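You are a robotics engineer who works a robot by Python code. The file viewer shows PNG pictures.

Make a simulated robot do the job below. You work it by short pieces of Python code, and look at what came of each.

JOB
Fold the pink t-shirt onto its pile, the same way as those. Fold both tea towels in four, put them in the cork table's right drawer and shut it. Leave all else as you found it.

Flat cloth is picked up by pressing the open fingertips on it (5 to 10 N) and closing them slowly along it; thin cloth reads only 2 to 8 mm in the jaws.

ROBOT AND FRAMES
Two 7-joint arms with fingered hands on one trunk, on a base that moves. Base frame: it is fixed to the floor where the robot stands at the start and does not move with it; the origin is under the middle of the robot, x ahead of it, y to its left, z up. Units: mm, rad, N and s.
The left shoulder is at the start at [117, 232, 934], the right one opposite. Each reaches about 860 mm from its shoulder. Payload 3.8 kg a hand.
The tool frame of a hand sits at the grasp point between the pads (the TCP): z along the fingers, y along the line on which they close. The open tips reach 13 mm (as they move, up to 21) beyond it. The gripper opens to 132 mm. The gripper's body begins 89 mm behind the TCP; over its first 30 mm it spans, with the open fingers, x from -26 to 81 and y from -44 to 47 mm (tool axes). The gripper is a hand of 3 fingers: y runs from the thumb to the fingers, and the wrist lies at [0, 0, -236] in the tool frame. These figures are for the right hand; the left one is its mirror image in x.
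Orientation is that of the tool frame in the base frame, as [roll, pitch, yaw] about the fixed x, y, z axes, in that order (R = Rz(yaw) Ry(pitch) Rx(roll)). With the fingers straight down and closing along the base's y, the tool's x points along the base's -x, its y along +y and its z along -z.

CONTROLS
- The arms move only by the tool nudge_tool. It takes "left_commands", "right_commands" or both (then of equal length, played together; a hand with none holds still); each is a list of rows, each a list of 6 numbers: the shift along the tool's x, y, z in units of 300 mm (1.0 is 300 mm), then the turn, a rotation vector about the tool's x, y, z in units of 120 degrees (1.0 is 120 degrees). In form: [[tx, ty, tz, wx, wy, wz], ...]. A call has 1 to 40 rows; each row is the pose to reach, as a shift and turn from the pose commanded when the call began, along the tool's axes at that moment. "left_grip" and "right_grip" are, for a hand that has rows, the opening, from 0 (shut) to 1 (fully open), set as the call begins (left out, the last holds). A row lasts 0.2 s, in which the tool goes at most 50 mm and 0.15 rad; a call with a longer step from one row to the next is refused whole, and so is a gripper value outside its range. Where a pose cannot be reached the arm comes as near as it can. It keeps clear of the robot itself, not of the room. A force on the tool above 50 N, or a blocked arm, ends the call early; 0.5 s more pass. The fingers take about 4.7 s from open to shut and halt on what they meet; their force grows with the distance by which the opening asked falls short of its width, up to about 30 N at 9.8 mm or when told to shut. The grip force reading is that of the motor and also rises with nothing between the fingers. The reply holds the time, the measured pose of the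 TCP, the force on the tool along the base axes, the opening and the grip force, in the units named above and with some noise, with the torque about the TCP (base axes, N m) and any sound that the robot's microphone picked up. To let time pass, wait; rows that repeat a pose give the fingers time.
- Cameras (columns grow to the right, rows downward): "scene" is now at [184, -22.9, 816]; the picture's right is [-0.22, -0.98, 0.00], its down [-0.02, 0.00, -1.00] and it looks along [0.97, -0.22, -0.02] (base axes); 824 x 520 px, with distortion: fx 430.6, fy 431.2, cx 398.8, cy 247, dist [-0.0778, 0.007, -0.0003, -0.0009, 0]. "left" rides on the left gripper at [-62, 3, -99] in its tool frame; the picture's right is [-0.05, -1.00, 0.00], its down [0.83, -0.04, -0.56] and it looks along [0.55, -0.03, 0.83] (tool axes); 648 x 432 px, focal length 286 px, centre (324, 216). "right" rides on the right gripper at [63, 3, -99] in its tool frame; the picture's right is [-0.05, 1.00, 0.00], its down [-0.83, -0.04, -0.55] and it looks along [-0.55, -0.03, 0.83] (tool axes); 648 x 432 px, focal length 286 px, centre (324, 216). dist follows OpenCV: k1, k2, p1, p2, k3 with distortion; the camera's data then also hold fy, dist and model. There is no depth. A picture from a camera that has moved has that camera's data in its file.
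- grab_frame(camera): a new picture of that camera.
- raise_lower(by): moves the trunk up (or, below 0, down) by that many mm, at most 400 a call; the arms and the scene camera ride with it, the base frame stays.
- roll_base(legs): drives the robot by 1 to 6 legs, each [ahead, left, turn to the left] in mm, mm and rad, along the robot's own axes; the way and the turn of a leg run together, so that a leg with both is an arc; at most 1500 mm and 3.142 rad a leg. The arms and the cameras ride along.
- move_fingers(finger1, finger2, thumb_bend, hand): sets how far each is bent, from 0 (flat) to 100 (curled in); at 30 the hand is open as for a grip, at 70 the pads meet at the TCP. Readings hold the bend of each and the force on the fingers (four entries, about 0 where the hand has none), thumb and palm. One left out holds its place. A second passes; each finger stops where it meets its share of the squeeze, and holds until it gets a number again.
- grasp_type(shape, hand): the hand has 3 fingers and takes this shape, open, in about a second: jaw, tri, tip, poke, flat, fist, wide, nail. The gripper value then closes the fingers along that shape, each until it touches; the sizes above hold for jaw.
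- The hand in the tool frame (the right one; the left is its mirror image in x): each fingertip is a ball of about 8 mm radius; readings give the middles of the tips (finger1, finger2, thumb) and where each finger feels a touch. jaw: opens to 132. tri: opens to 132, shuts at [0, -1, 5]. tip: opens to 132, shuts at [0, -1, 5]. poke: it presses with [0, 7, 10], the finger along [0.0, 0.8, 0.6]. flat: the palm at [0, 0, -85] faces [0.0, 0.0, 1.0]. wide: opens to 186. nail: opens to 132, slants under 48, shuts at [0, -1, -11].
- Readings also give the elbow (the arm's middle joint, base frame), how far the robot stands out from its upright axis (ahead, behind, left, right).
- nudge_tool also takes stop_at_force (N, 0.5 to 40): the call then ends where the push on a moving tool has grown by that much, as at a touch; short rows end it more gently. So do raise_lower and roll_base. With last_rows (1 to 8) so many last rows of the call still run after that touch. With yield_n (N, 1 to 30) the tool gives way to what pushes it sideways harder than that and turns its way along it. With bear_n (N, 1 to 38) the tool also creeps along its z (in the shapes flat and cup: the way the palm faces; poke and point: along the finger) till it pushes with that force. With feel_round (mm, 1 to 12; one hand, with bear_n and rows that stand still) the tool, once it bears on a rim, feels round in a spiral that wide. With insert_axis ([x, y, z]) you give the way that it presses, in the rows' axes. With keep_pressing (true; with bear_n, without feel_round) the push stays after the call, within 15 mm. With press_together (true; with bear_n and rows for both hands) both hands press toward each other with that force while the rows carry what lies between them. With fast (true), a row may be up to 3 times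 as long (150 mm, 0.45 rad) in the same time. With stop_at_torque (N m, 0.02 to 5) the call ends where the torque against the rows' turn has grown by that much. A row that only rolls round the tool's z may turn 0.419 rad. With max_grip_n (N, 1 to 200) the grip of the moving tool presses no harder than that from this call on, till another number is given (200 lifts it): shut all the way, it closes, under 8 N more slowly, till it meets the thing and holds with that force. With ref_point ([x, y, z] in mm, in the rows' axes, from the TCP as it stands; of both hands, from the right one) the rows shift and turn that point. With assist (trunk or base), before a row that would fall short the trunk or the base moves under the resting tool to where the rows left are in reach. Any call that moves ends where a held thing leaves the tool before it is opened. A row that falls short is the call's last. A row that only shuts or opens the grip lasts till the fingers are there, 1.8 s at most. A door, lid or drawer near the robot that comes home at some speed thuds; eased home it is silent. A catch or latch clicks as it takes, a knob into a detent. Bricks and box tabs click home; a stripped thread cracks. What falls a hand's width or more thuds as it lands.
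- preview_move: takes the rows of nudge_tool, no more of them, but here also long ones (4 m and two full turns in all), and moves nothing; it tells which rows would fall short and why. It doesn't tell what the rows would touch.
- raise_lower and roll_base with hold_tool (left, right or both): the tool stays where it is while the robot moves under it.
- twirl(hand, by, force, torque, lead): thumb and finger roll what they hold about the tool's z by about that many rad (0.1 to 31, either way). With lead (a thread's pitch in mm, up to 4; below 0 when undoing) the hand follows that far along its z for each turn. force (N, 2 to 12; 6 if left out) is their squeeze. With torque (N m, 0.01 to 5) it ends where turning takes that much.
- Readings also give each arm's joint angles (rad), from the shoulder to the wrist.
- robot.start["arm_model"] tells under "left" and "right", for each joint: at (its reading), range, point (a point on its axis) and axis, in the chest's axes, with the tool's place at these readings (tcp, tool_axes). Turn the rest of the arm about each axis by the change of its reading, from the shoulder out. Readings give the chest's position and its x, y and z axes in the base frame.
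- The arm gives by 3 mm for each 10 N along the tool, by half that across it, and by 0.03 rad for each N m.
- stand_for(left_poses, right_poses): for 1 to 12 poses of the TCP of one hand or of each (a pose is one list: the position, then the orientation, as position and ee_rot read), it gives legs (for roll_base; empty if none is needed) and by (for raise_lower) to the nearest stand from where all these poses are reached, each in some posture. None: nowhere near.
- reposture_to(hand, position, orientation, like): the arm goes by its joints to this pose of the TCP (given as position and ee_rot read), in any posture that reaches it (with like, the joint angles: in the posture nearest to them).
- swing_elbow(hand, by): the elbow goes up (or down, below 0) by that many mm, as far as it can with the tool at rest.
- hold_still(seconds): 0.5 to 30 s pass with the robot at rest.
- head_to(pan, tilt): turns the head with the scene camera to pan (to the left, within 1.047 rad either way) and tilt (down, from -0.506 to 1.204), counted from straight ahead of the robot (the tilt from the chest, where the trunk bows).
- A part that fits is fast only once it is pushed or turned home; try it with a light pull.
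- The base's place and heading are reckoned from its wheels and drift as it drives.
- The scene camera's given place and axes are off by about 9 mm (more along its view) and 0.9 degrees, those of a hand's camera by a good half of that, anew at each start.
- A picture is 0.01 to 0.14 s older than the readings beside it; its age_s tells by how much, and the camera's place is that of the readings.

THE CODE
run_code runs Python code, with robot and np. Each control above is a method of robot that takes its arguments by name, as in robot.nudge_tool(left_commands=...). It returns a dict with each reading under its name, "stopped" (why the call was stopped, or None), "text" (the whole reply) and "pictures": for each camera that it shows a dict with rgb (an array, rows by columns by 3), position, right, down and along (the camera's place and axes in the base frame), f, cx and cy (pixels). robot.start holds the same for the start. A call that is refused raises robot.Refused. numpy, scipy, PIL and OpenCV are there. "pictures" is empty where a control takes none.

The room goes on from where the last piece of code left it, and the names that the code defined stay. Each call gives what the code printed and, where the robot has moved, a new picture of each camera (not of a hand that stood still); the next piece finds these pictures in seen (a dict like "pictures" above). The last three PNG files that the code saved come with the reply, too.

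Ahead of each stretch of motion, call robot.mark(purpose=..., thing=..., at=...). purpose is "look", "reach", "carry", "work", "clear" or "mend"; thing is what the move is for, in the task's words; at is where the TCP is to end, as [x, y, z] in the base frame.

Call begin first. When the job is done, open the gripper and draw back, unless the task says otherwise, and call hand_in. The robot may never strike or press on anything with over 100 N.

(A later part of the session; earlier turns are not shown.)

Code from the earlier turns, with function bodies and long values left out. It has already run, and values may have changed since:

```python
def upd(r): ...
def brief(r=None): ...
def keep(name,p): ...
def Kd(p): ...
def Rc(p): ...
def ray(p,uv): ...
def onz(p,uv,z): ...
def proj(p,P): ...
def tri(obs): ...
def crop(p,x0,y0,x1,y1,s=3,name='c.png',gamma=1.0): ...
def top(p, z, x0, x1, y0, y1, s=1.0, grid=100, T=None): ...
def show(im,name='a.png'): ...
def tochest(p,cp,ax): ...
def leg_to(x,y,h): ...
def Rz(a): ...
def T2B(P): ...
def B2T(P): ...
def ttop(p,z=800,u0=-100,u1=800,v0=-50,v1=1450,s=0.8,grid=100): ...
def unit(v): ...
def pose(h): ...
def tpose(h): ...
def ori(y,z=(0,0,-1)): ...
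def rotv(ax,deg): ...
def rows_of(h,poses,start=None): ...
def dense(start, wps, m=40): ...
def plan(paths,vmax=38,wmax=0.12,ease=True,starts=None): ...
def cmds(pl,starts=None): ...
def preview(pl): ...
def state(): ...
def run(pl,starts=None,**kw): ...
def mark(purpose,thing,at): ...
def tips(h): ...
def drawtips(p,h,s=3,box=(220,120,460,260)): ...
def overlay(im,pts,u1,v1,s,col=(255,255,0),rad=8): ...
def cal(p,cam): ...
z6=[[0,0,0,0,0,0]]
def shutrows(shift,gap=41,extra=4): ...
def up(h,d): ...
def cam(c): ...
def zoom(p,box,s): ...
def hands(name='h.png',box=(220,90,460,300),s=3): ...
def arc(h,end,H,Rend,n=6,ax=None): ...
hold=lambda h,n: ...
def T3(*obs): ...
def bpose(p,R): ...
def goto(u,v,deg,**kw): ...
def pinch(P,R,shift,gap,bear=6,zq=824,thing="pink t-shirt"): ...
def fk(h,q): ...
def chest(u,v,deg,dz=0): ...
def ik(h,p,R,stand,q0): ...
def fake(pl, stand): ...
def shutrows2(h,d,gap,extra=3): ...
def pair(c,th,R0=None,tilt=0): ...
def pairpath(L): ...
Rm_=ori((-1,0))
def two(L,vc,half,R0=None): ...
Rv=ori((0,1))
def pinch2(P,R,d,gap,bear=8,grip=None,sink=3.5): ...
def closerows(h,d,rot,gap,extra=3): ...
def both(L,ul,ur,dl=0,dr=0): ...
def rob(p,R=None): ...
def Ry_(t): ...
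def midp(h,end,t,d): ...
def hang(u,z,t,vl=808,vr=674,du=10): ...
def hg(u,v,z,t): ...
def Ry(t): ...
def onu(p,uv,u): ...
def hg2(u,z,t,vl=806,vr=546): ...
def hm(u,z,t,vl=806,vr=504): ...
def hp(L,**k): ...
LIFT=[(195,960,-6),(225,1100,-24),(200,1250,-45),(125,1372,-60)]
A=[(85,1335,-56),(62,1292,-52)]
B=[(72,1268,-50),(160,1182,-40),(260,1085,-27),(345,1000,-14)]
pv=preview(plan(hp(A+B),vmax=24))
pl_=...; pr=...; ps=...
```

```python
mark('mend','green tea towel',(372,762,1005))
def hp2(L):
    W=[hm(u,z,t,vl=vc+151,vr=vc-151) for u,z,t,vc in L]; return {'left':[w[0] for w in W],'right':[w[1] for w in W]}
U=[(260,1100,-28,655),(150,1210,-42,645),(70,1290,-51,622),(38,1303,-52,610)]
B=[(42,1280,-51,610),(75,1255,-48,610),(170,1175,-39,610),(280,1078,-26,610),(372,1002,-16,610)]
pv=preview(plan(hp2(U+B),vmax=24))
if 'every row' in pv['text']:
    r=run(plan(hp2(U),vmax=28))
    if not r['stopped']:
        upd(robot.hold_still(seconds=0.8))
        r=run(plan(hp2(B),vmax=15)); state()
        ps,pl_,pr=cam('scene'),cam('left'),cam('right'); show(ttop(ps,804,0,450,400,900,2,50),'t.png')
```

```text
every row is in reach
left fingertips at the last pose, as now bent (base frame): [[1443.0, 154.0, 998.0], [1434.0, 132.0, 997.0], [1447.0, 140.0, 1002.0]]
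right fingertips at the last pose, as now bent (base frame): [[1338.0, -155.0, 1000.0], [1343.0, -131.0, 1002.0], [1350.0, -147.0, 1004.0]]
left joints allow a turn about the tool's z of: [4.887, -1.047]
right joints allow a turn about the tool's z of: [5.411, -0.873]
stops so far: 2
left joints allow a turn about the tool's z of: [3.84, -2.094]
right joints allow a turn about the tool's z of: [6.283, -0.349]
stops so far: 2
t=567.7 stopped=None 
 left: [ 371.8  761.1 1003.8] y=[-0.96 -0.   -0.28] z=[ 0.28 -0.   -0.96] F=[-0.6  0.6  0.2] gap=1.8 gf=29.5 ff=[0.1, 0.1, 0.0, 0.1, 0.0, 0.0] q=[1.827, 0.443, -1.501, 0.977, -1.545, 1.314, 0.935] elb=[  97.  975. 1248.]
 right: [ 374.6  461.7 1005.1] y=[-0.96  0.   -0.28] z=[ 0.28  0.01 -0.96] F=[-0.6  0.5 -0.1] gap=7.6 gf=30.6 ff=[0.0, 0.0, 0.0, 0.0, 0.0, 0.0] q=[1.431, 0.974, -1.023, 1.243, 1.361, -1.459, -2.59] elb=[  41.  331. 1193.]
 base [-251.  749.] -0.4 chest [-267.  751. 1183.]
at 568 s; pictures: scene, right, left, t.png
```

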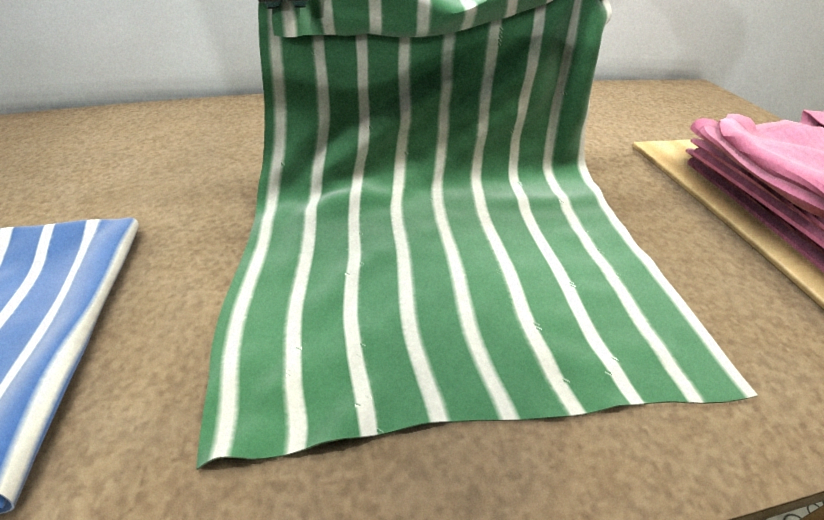

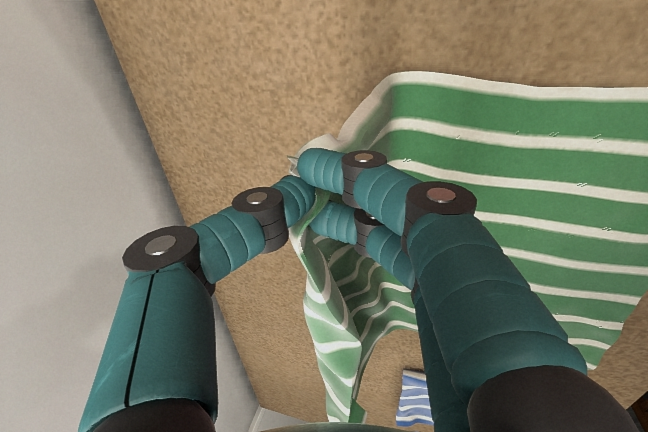

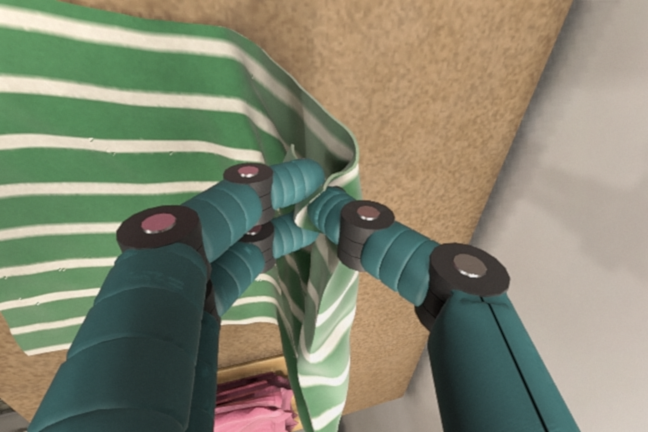

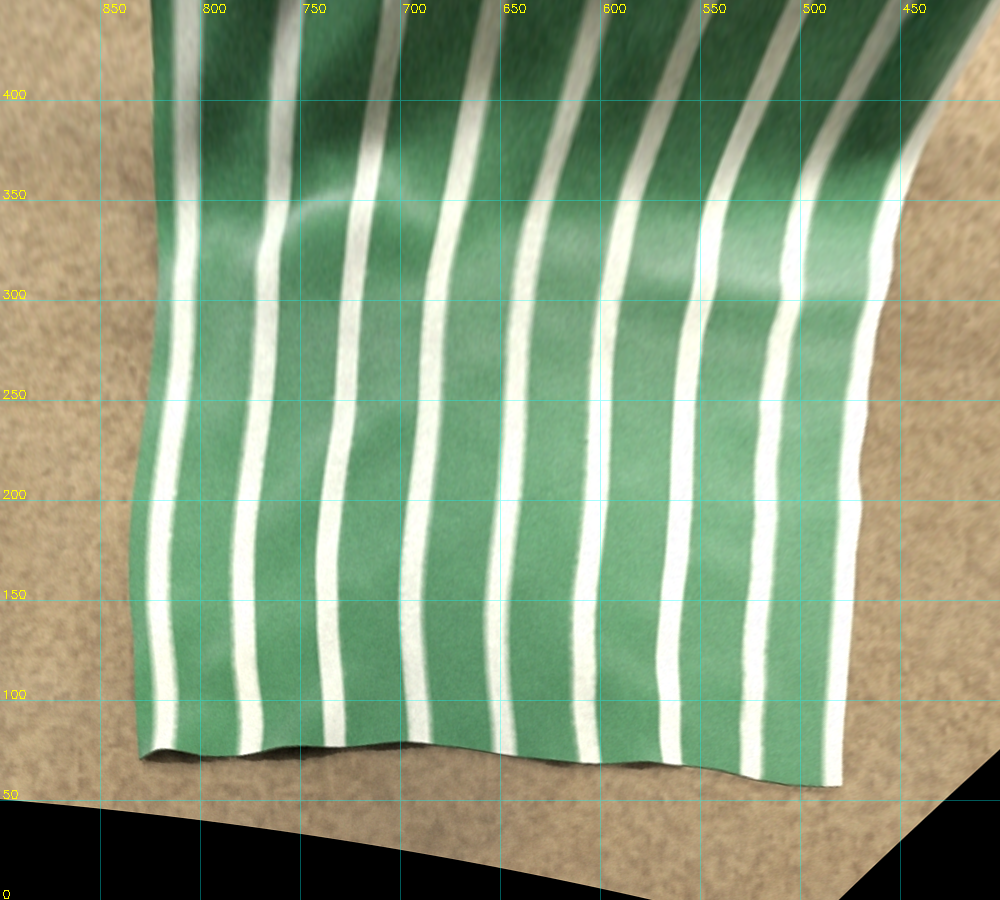

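```python
mark('work','green tea towel',(135,824,826))
F=[(305,1000,-8,622,2),(235,972,0,640,6),(175,925,6,658,11),(138,882,10,668,15),(122,858,12,672,16)]
W={'left':[(np.array([u+d,vc+152,z+2.]),Ry(t)@Rm_) for u,z,t,vc,d in F],'right':[(np.array([u-d,vc-152,z*1.]),Ry(t)@Rm_) for u,z,t,vc,d in F]}
pl=plan(W,vmax=18); pv=robot.preview_move(**cmds(pl)); print(pv['text'][:100])
if 'every row' in pv['text']:
    r=run(pl); state()
    ps,pl_,pr=cam('scene'),cam('left'),cam('right'); crop(ps,120,140,800,500,2,'c.png',0.7)
```

```text
every row is in reach
left fingertips at the last pose, as now bent (base frame): [[1245.0, 299.0, 8
left joints allow a turn about the tool's z of: [4.189, -1.745]
right joints allow a turn about the tool's z of: [5.061, -0.873]
stops so far: 2
t=572.6 stopped=None 
 left: [137.6 824.2 860.7] y=[-0.98 -0.    0.22] z=[-0.22  0.   -0.98] F=[-0.3  0.5  0.2] gap=1.8 gf=30.3 ff=[0.0, 0.0, 0.1, 0.0, 0.0, 0.0] q=[1.566, 0.728, -1.569, 1.698, -1.398, 1.314, 1.243] elb=[  86. 1088. 1187.]
 right: [105.7 518.4 857. ] y=[-0.98 -0.    0.21] z=[-0.21 -0.   -0.98] F=[-0.3  0.4 -0.1] gap=7.6 gf=29.9 ff=[0.1, 0.1, 0.0, 0.0, 0.0, 0.0] q=[1.114, 1.108, -1.134, 1.953, 1.531, -1.553, -2.094] elb=[ -14.  276. 1132.]
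 base [-251.  749.] -0.4 chest [-266.  751. 1182.]
at 573 s; pictures: scene, right, left, c.png
```

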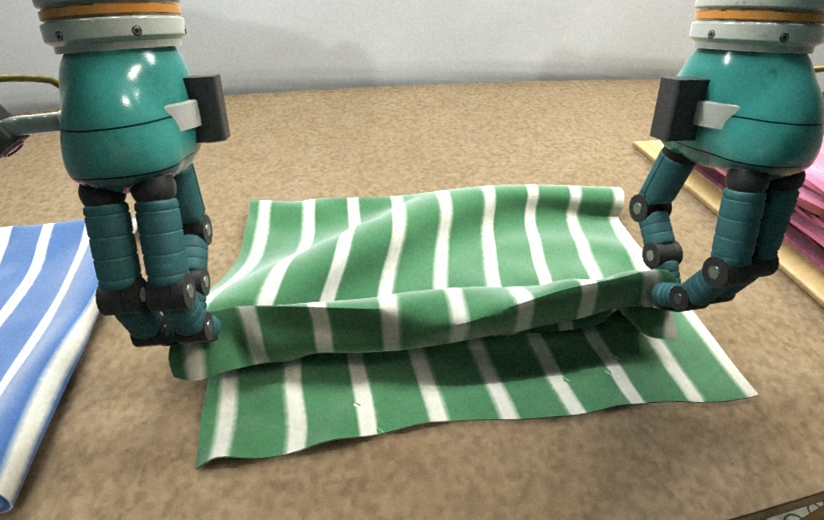

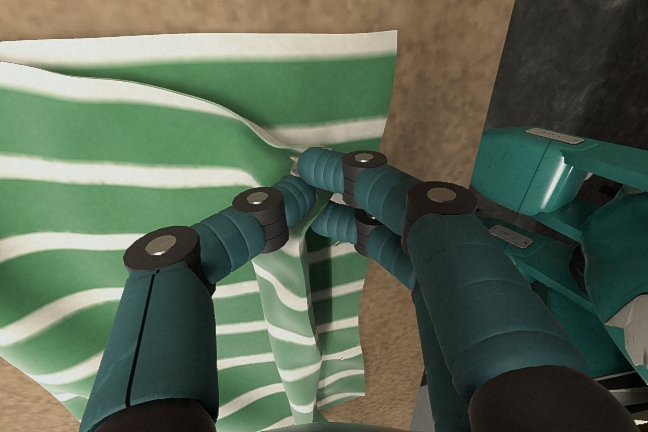

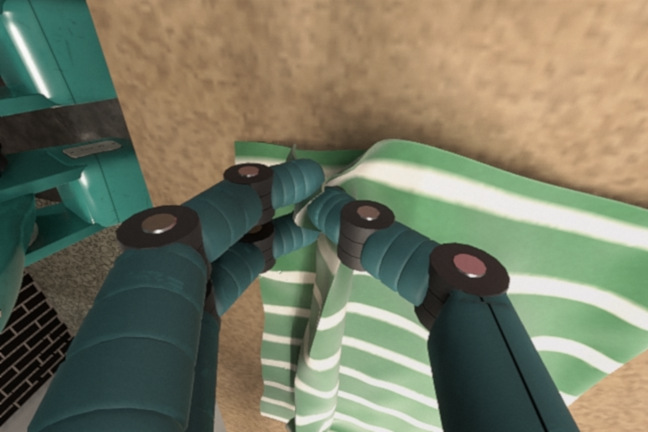

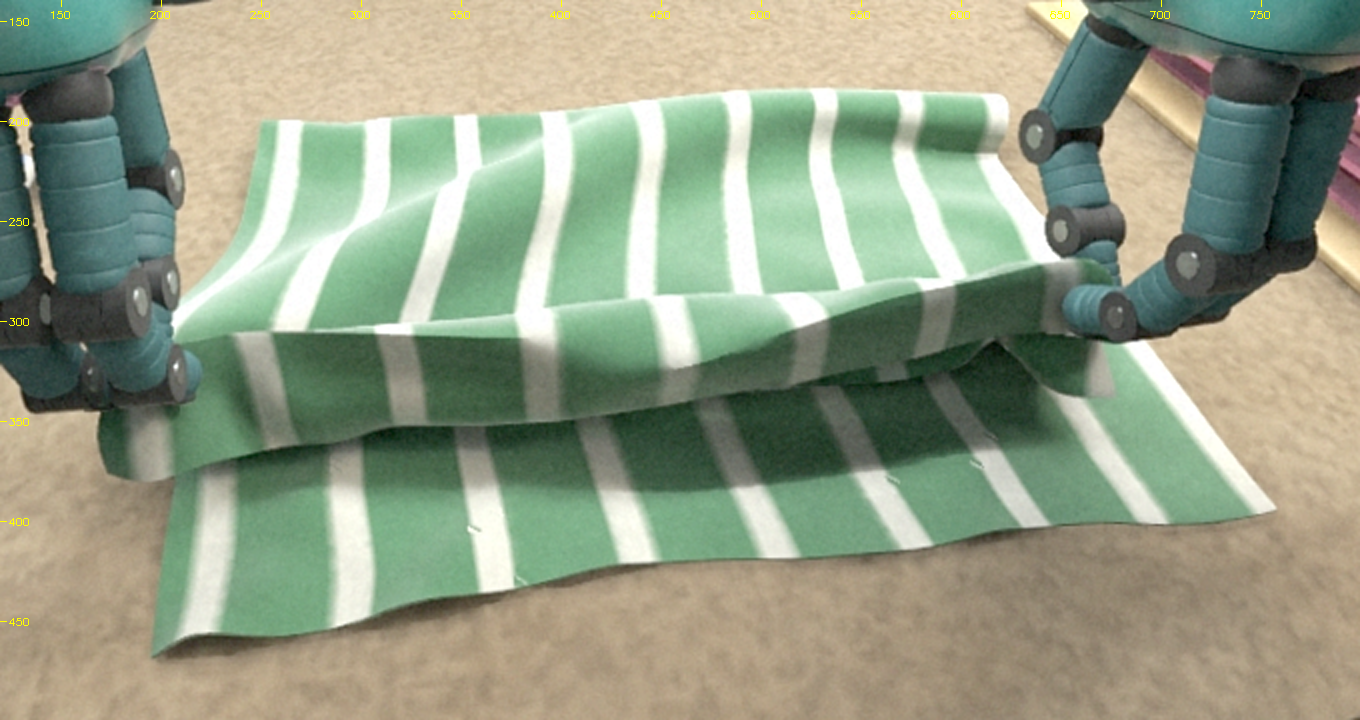

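```python
W={'left':[(np.array([138,824,846.]),Ry(11)@Rm_),(np.array([150,824,833.]),Ry(7)@Rm_),(np.array([160,824,824.]),Ry(2)@Rm_)],
   'right':[(np.array([107,513,842.]),Ry(11)@Rm_),(np.array([124,511,829.]),Ry(7)@Rm_),(np.array([138,511,820.]),Ry(2)@Rm_)]}
r=run(plan(W,vmax=8)); state()
ps,pl_,pr=cam('scene'),cam('left'),cam('right'); crop(ps,120,140,800,500,2,'c.png',0.7)
```

```text
left joints allow a turn about the tool's z of: [4.363, -1.571]
right joints allow a turn about the tool's z of: [5.411, -0.873]
stops so far: 2
t=575.1 stopped=None 
 left: [159.9 823.7 824.7] y=[-1.    0.    0.03] z=[-0.03  0.   -1.  ] F=[-1.  -0.1  1.6] gap=1.8 gf=30.4 ff=[0.0, 0.1, 0.0, 0.0, 0.0, 0.0] q=[1.541, 0.717, -1.63, 1.749, -1.639, 1.192, 1.361] elb=[  86. 1088. 1176.]
 right: [137.3 510.5 820.3] y=[-1.    0.    0.03] z=[-0.03 -0.   -1.  ] F=[-0.4  0.5  0.5] gap=7.6 gf=29.7 ff=[0.1, 0.1, 0.0, 0.0, 0.1, 0.0] q=[1.066, 1.117, -1.178, 1.955, 1.319, -1.396, -2.086] elb=[ -22.  271. 1121.]
 base [-251.  749.] -0.4 chest [-266.  751. 1182.]
at 575 s; pictures: scene, right, left, c.png
```

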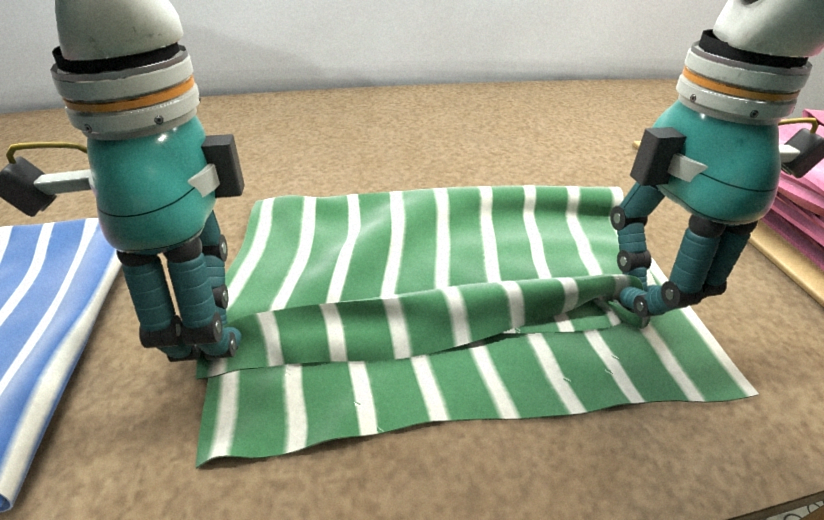

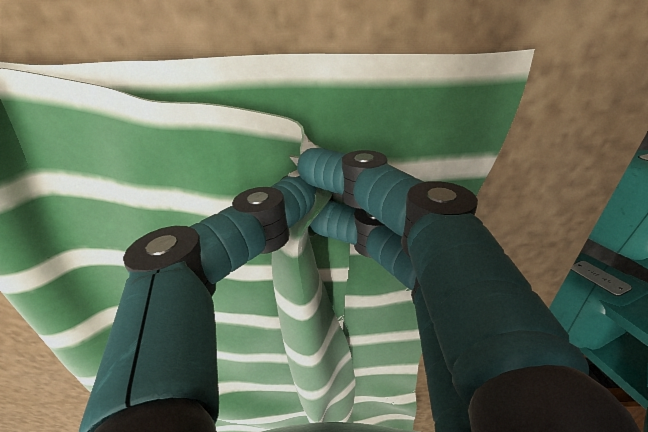

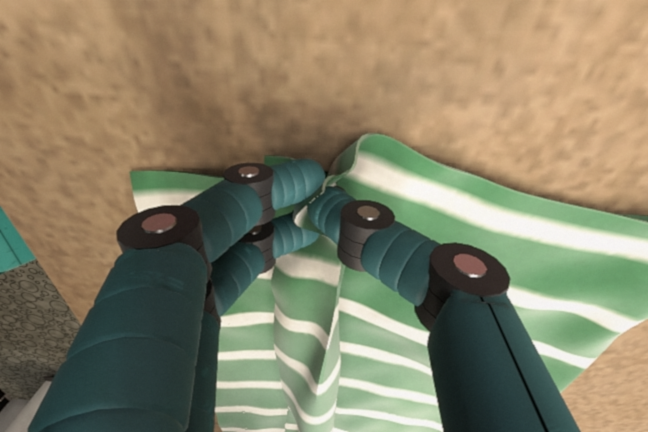

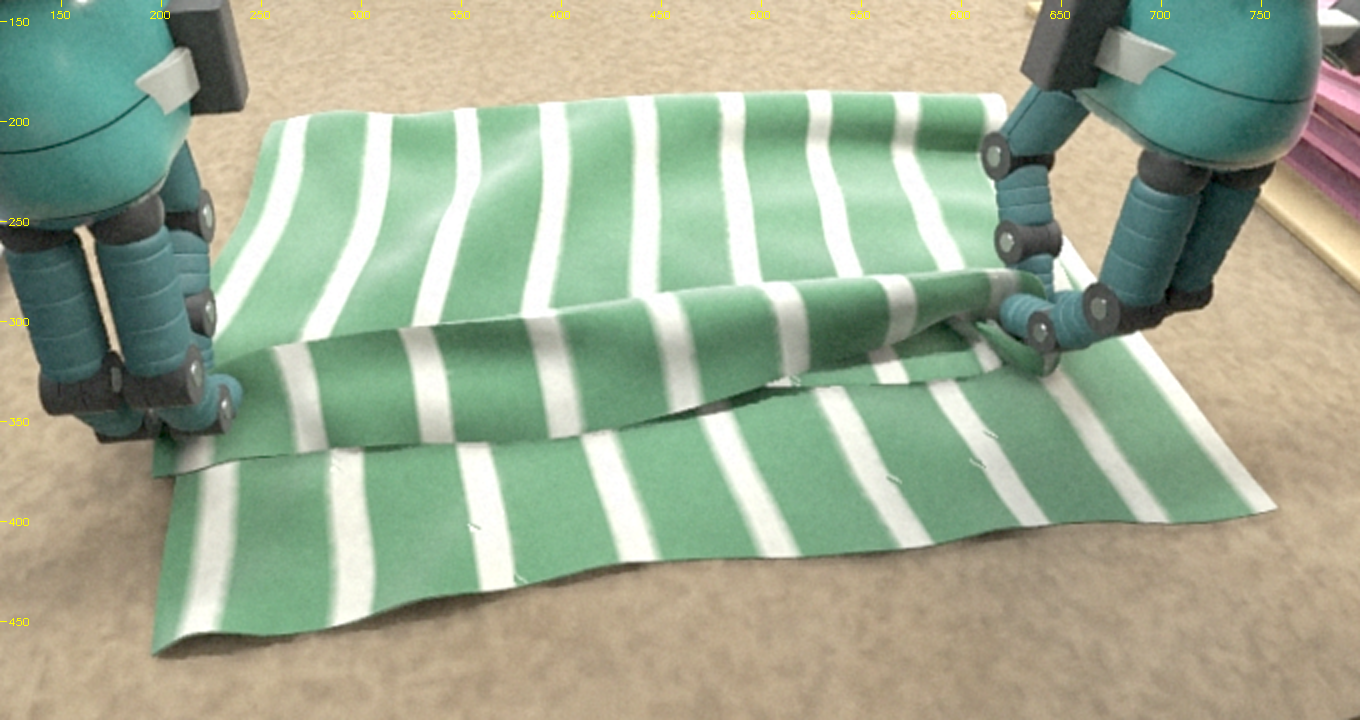

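```python
upd(robot.nudge_tool(left_commands=z6*5,right_commands=z6*5,bear_n=4)); state()
def lin(h,d,n,n2=0,d2=(0,0,0)):
    p,R=tpose(h); t=R.T@np.array(d,float); t2=R.T@np.array(d2,float)
    return [list(t*(i+1)/n/300)+[0,0,0] for i in range(n)]+[list((t+t2*(i+1)/n2)/300)+[0,0,0] for i in range(n2)]
r=upd(robot.nudge_tool(left_commands=lin('left',(-28,2,0),10,3,(-8,0,0)),right_commands=lin('right',(-28,-2,0),10,3,(-12,0,0)),left_grip=0.42,right_grip=0.46,bear_n=4)); state()
ps,pl_,pr=cam('scene'),cam('left'),cam('right'); crop(ps,120,140,800,500,2,'c.png',0.7)
```

```text
t=576.4 stopped=None 
 left: [159.  823.6 822.6] y=[-1.    0.    0.03] z=[-0.03 -0.   -1.  ] F=[-1.1 -1.1  4.4] gap=1.8 gf=29.8 ff=[0.0, 0.1, 0.0, 0.1, 0.0, 0.0] q=[1.538, 0.716, -1.63, 1.745, -1.641, 1.189, 1.36] elb=[  86. 1087. 1174.]
 right: [137.8 510.3 817.5] y=[-1.    0.    0.03] z=[-0.03 -0.   -1.  ] F=[-0.2  0.3  3.3] gap=7.6 gf=30.5 ff=[0.0, 0.0, 0.0, 0.0, 0.0, 0.0] q=[1.063, 1.112, -1.182, 1.948, 1.314, -1.393, -2.087] elb=[ -22.  271. 1120.]
 base [-251.  749.] -0.4 chest [-267.  751. 1182.]
t=579.6 stopped=None 
 left: [124.3 825.7 819.4] y=[-1.    0.    0.03] z=[-0.03  0.   -1.  ] F=[0.7 0.3 2.3] gap=54.5 gf=0.0 ff=[0.0, 0.0, 0.0, 0.0, 0.0, 0.1] q=[1.527, 0.742, -1.648, 1.885, -1.707, 1.185, 1.485] elb=[  82. 1096. 1173.]
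 right: [ 99.4 508.9 816.1] y=[-1.    0.    0.03] z=[-0.03  0.   -1.  ] F=[1.9 0.7 4.3] gap=38.4 gf=1.0 ff=[0.0, 0.0, 0.0, 0.0, 0.1, 0.1] q=[1.012, 1.175, -1.183, 2.098, 1.269, -1.377, -2.0] elb=[ -40.  257. 1122.]
 base [-251.  749.] -0.4 chest [-266.  751. 1182.]
at 580 s; pictures: scene, right, left, c.png
```

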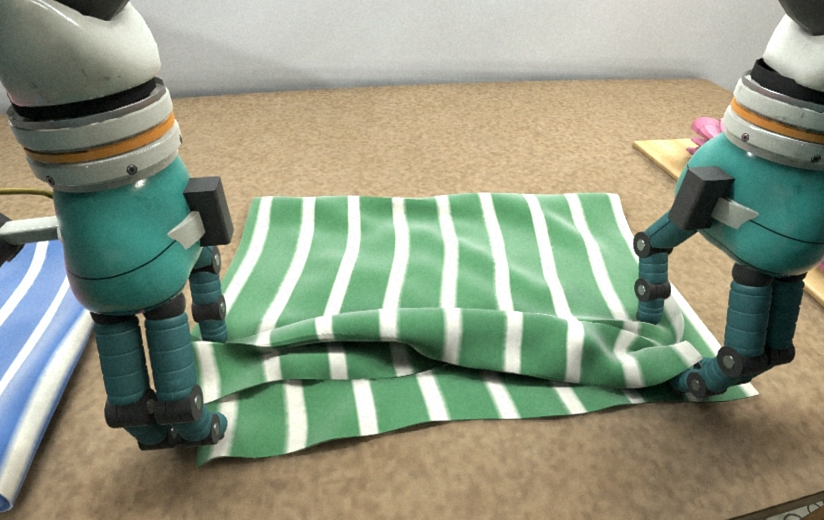

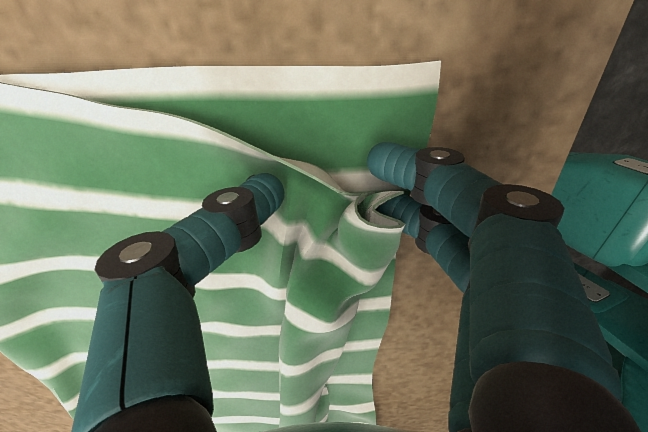

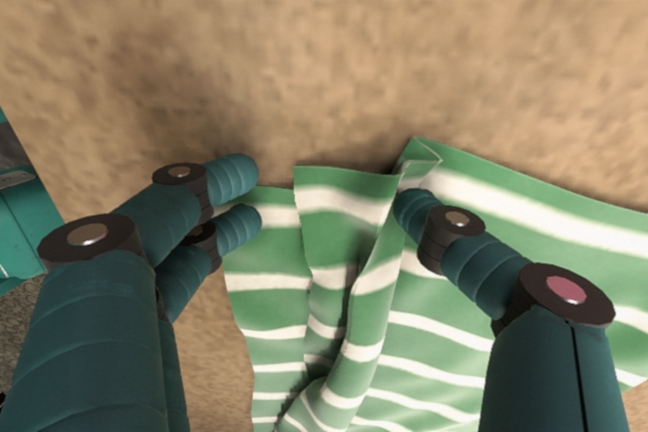

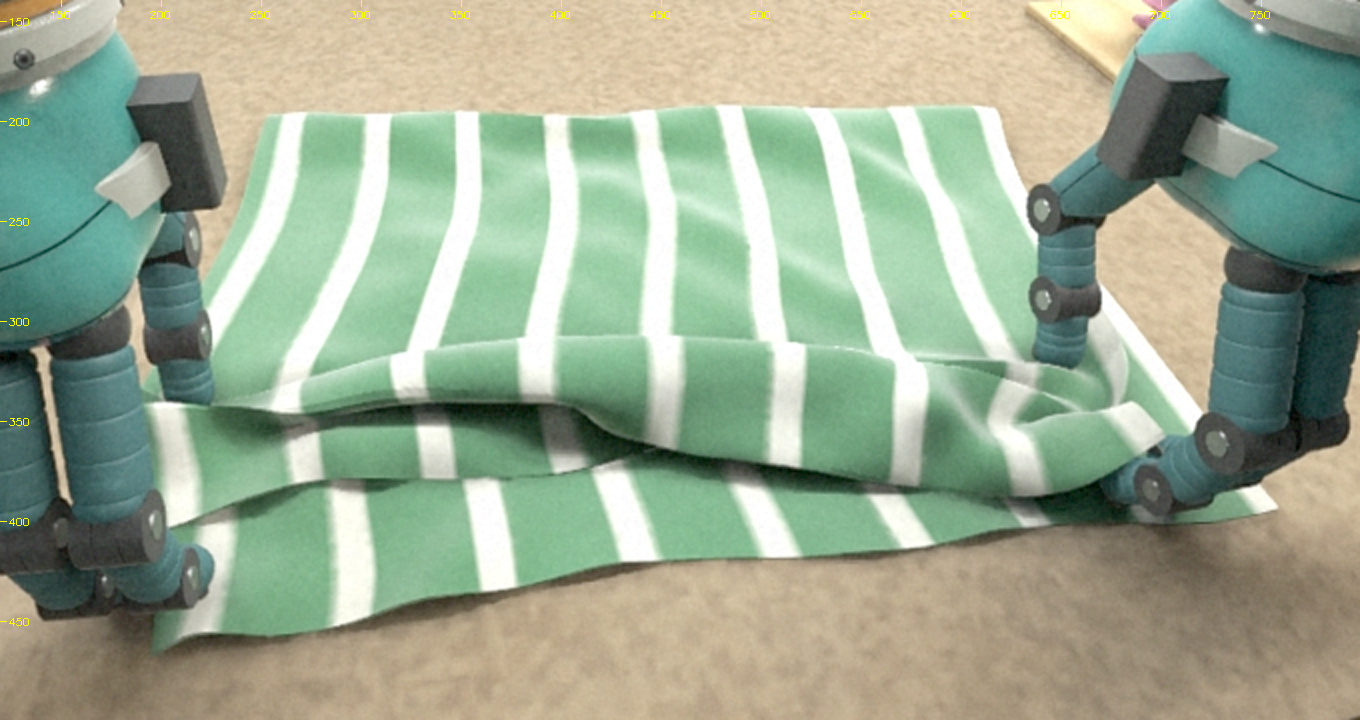

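```python
crop(pr,250,120,450,330,5,'d.png',0.7); crop(ps,560,270,770,430,5,'c.png',0.7)
a=ttop(pl_,808,40,220,700,880,3,20); b=ttop(pr,812,40,220,450,630,3,20)
overlay(a,[B2T(t) for t in tips('left')],220,880,3); overlay(b,[B2T(t) for t in tips('right')],220,630,3)
show(np.hstack([a,b]),'t.png')
```

```text
at 580 s; pictures: d.png, c.png, t.png
```

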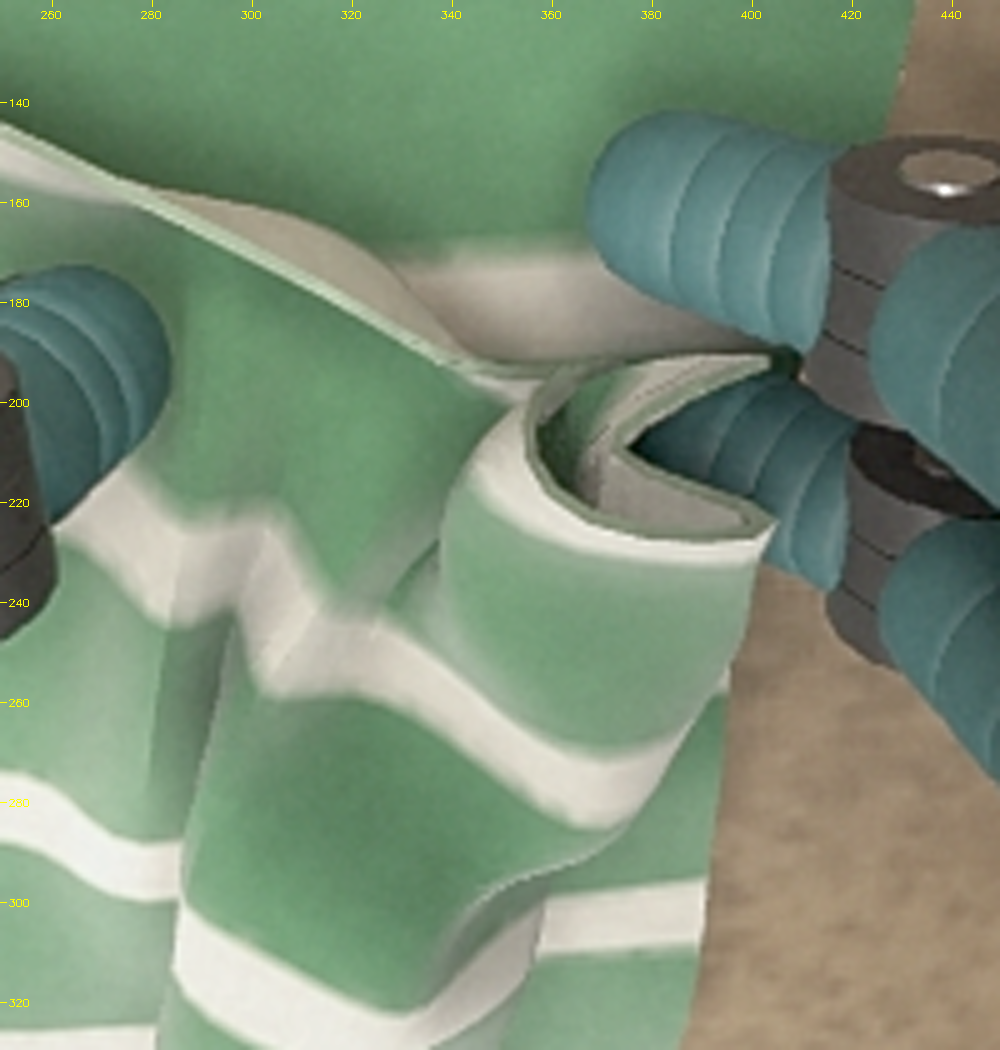

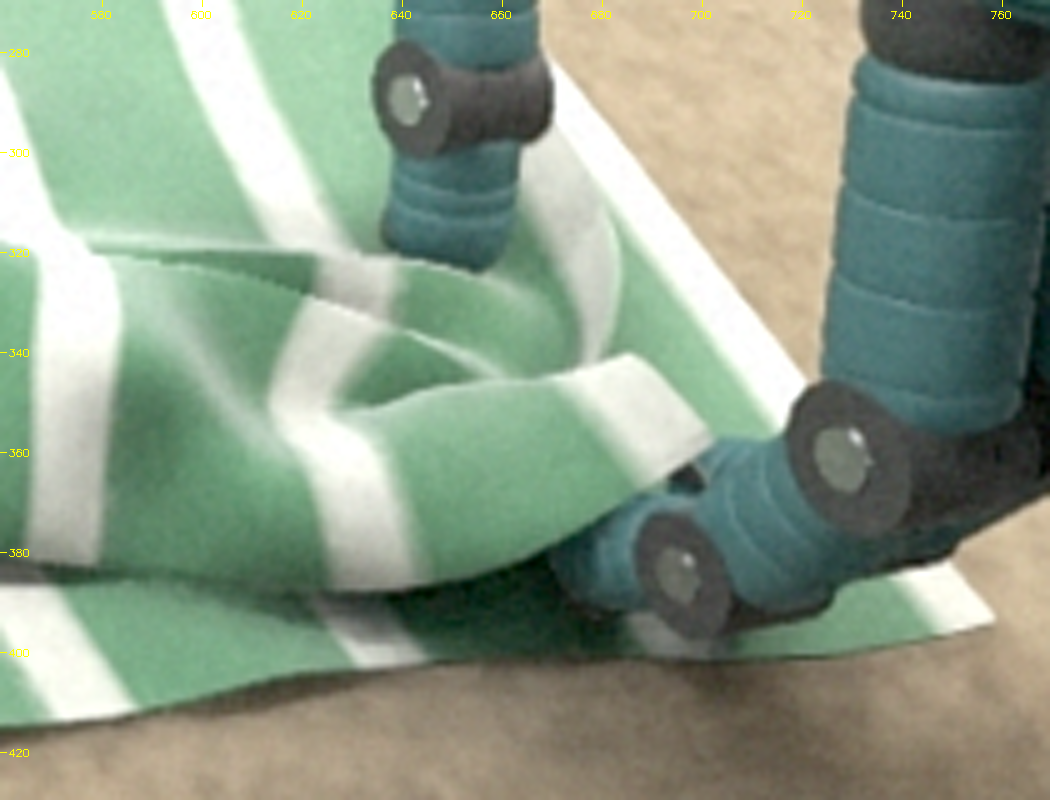

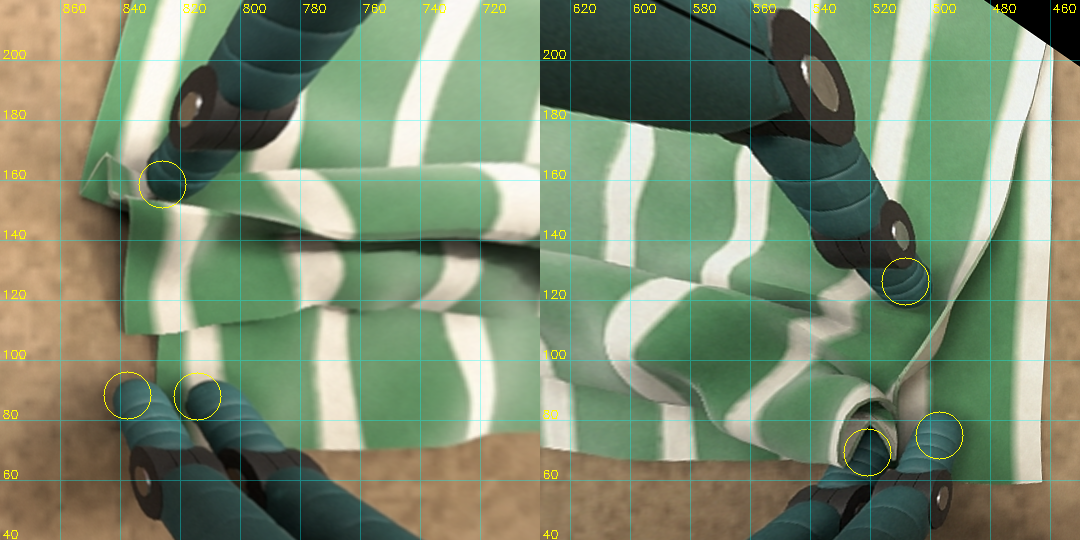

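```python
show(ttop(ps,806,0,400,420,900,2,50),'t.png')
for uv in [(252,197),(440,196),(619,193),(197,466),(757,394)]: print(uv,B2T(onz(ps,uv,807)).round(),B2T(onz(ps,uv,815)).round())
```

```text
(252, 197) [346. 826. 807.] [333. 823. 815.]
(440, 196) [317. 634. 807.] [305. 638. 815.]
(619, 193) [295. 443. 807.] [283. 453. 815.]
(197, 466) [ 70. 829. 807.] [ 66. 825. 815.]
(757, 394) [ 56. 484. 807.] [ 52. 492. 815.]
at 580 s; pictures: t.png
```

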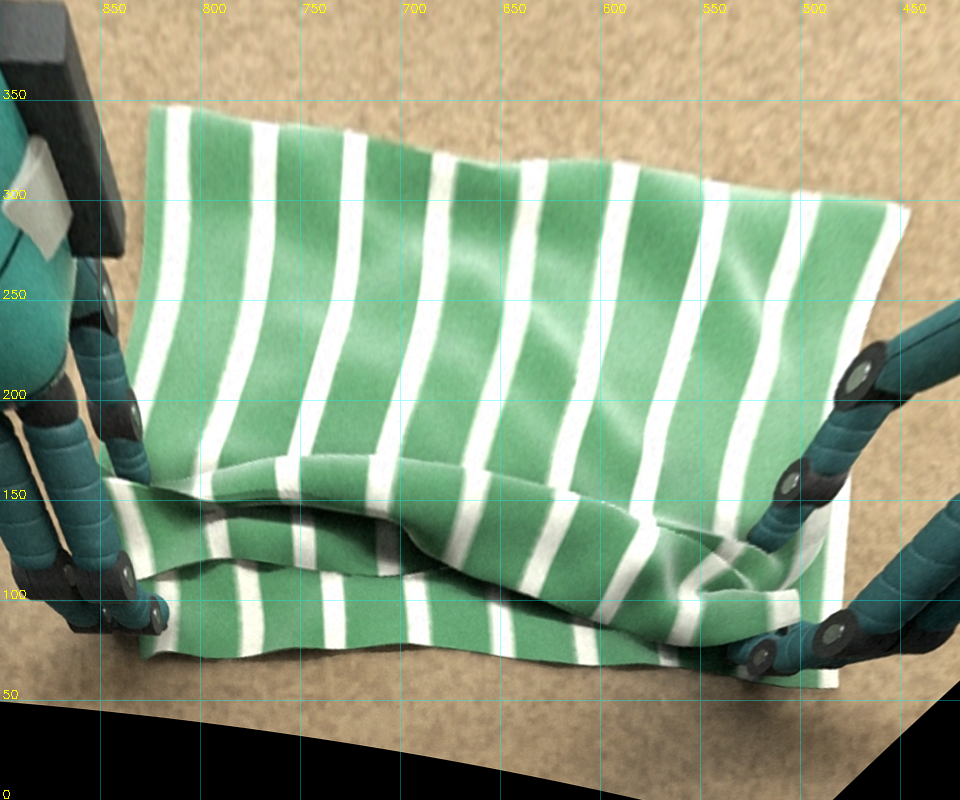

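```python
mark('clear','green tea towel',(110,500,880))
W={'left':[up('left',(-2,0,20)),(np.array([125,822,872.]),Rm_)],'right':[(np.array([88,503,832.]),Rm_),(np.array([105,515,875.]),Rm_)]}
pl=plan(W,vmax=12); pl={h:hold(h,2)+v for h,v in pl.items()}
r=run(pl); state()
ps,pl_,pr=cam('scene'),cam('left'),cam('right'); crop(ps,120,140,800,500,2,'c.png',0.7)
```

```text
left joints allow a turn about the tool's z of: [4.538, -1.396]
right joints allow a turn about the tool's z of: [5.061, -1.047]
stops so far: 2
t=582.3 stopped=None 
 left: [124.4 822.  872.1] y=[-1.  0. -0.] z=[ 0.  0. -1.] F=[-0.4  0.6  0.1] gap=55.7 gf=0.1 ff=[0.0, 0.0, 0.0, 0.0, 0.0, 0.0] q=[1.609, 0.789, -1.588, 1.965, -1.648, 1.25, 1.52] elb=[  81. 1102. 1205.]
 right: [104.  515.1 873.3] y=[-1.   -0.    0.01] z=[-0.01 -0.   -1.  ] F=[-0.2 -0.2 -0.3] gap=60.0 gf=0.0 ff=[0.0, 0.0, 0.0, 0.0, 0.0, 0.0] q=[1.101, 1.218, -1.117, 2.164, 1.379, -1.461, -1.969] elb=[ -34.  255. 1150.]
 base [-251.  749.] -0.4 chest [-266.  751. 1182.]
at 582 s; pictures: scene, right, left, c.png
```

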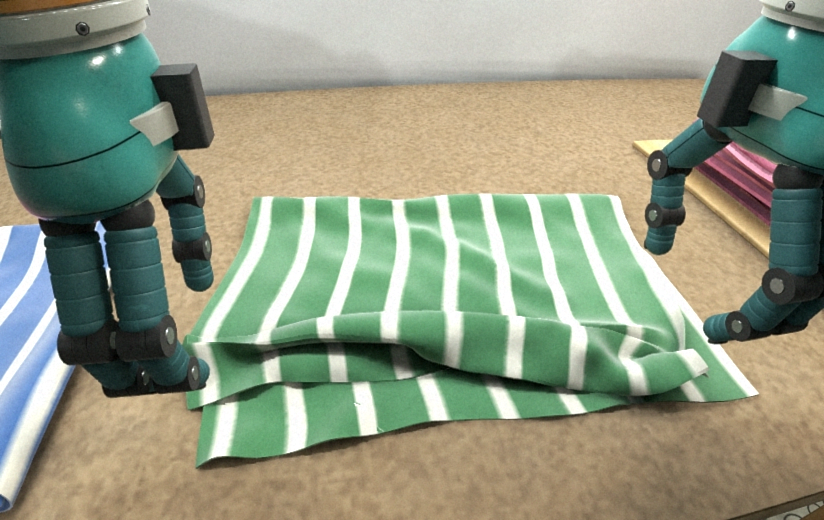

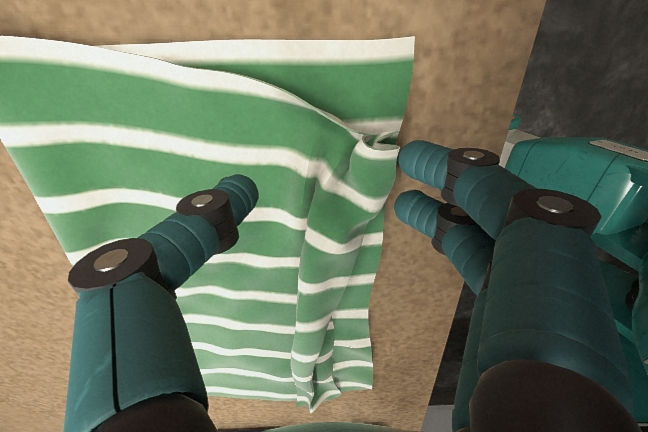

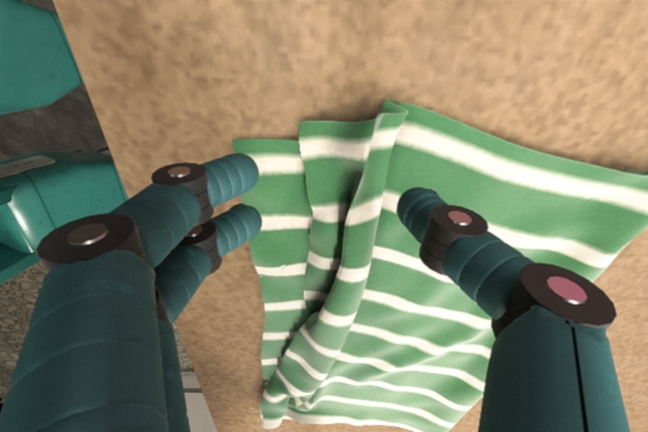

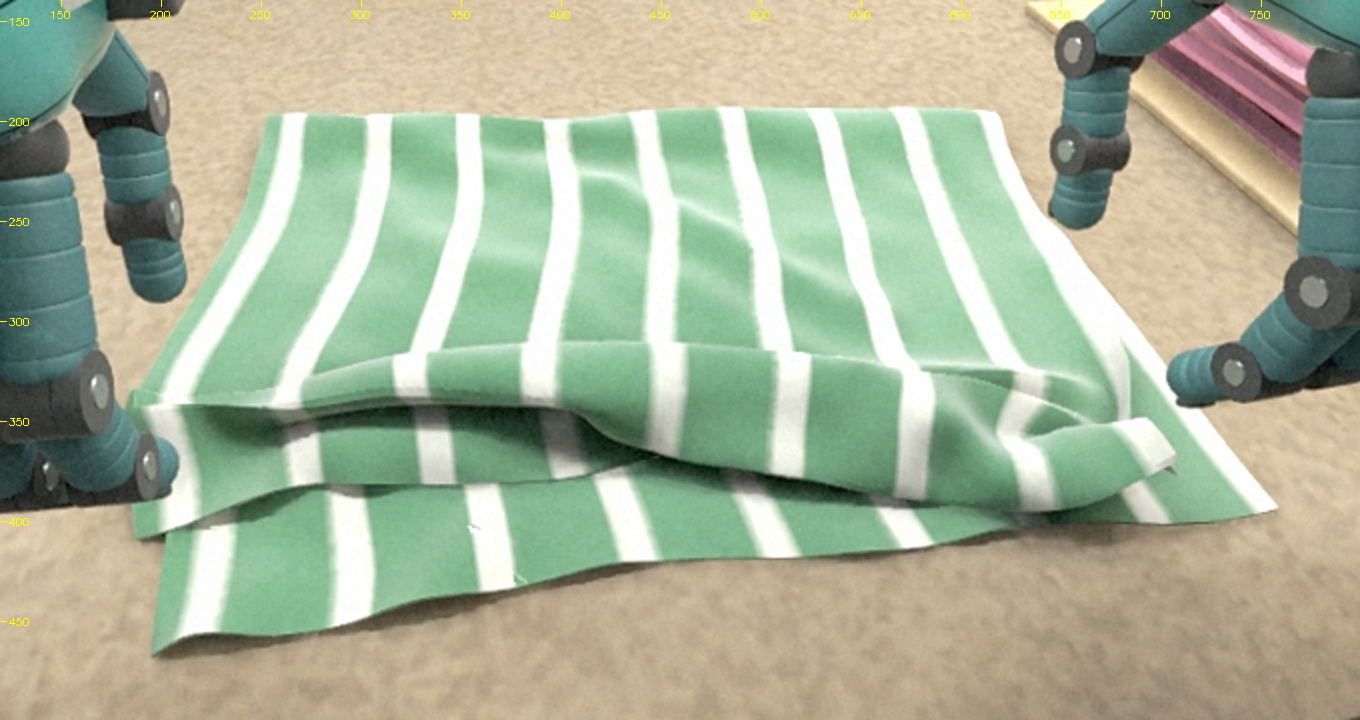

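```python
mark('mend','green tea towel',(92,605,822))
r=goto(-245,565,20); state()
if not r['stopped']:
    Yl=Rz(np.radians(-12)); Yr=Rz(np.radians(-7))
    hov={'left':(np.array([92,600,866.]),Yl@Rv),'right':(np.array([280,552,862.]),Yr@Rv)}
    pl=plan({'left':[midp('left',hov['left'],.5,(-10,20,15)),hov['left']],'right':[midp('right',hov['right'],.5,(35,0,15)),hov['right']]})
    print(min(np.linalg.norm(a[0]-b[0]) for a,b in zip(pl['left'],pl['right'])))
    pv=robot.preview_move(**cmds(pl)); print(pv['text'][:100])
    if 'every row' in pv['text']:
        run(pl,left_grip=0.72,right_grip=0.95); upd(robot.head_to(pan=-0.25,tilt=0.72)); state()
        ps,pl_,pr=cam('scene'),cam('left'),cam('right')
        a=ttop(pl_,818,30,190,470,730,2.2,20); b=ttop(pr,808,200,360,420,680,2.2,20)
        overlay(a,[B2T(t) for t in tips('left')],190,730,2.2); overlay(b,[B2T(t) for t in tips('right')],360,680,2.2)
        show(np.hstack([a,b]),'t.png')
```

```text
leg [ -25.53 -183.63    0.36]
t=584.7 stopped=None 
 left: [ 81.8 766.6 871.6] y=[-0.94 -0.35 -0.  ] z=[ 0.  0. -1.] F=[-0.9  0.7  0.3] gap=55.7 gf=0.1 ff=[0.0, 0.1, 0.0, 0.1, 0.0, 0.0] q=[1.609, 0.789, -1.59, 1.963, -1.648, 1.25, 1.518] elb=[ -58. 1012. 1204.]
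 right: [171.1 471.8 873.4] y=[-0.93 -0.35  0.01] z=[-0.01 -0.01 -1.  ] F=[ 0.3  0.2 -0.1] gap=60.0 gf=0.0 ff=[0.0, 0.1, 0.0, 0.1, 0.0, 0.0] q=[1.101, 1.218, -1.117, 2.164, 1.381, -1.461, -1.97] elb=[ 133.  178. 1150.]
 base [-243.  564.] 20.4 chest [-258.  562. 1182.]
194.07215153133126
every row is in reach
left fingertips at the last pose, as now bent (base frame): [[1157.0, 114.0, 8
left joints allow a turn about the tool's z of: [2.618, -3.316]
right joints allow a turn about the tool's z of: [3.316, -2.793]
stops so far: 2
t=590.3 stopped=None 
 left: [ 92.2 599.3 866.2] y=[0.2  0.98 0.  ] z=[-0.  0. -1.] F=[-0.6  0.5  0.4] gap=91.8 gf=0.2 ff=[0.0, 0.0, 0.0, 0.1, 0.0, 0.0] q=[1.709, 0.312, -1.573, 1.717, -1.611, 1.279, -0.379] elb=[  14.  873. 1190.]
 right: [280.5 550.4 861.6] y=[0.12 0.99 0.  ] z=[ 0.  0. -1.] F=[-0.1  0.1 -0.3] gap=124.4 gf=0.1 ff=[0.1, 0.1, 0.1, 0.0, 0.0, 0.0] q=[1.18, 0.887, -1.045, 1.614, 1.328, -1.552, -0.171] elb=[ 168.  273. 1110.]
 base [-243.  564.] 20.4 chest [-258.  560. 1182.]
at 590 s; pictures: scene, right, left, t.png
```

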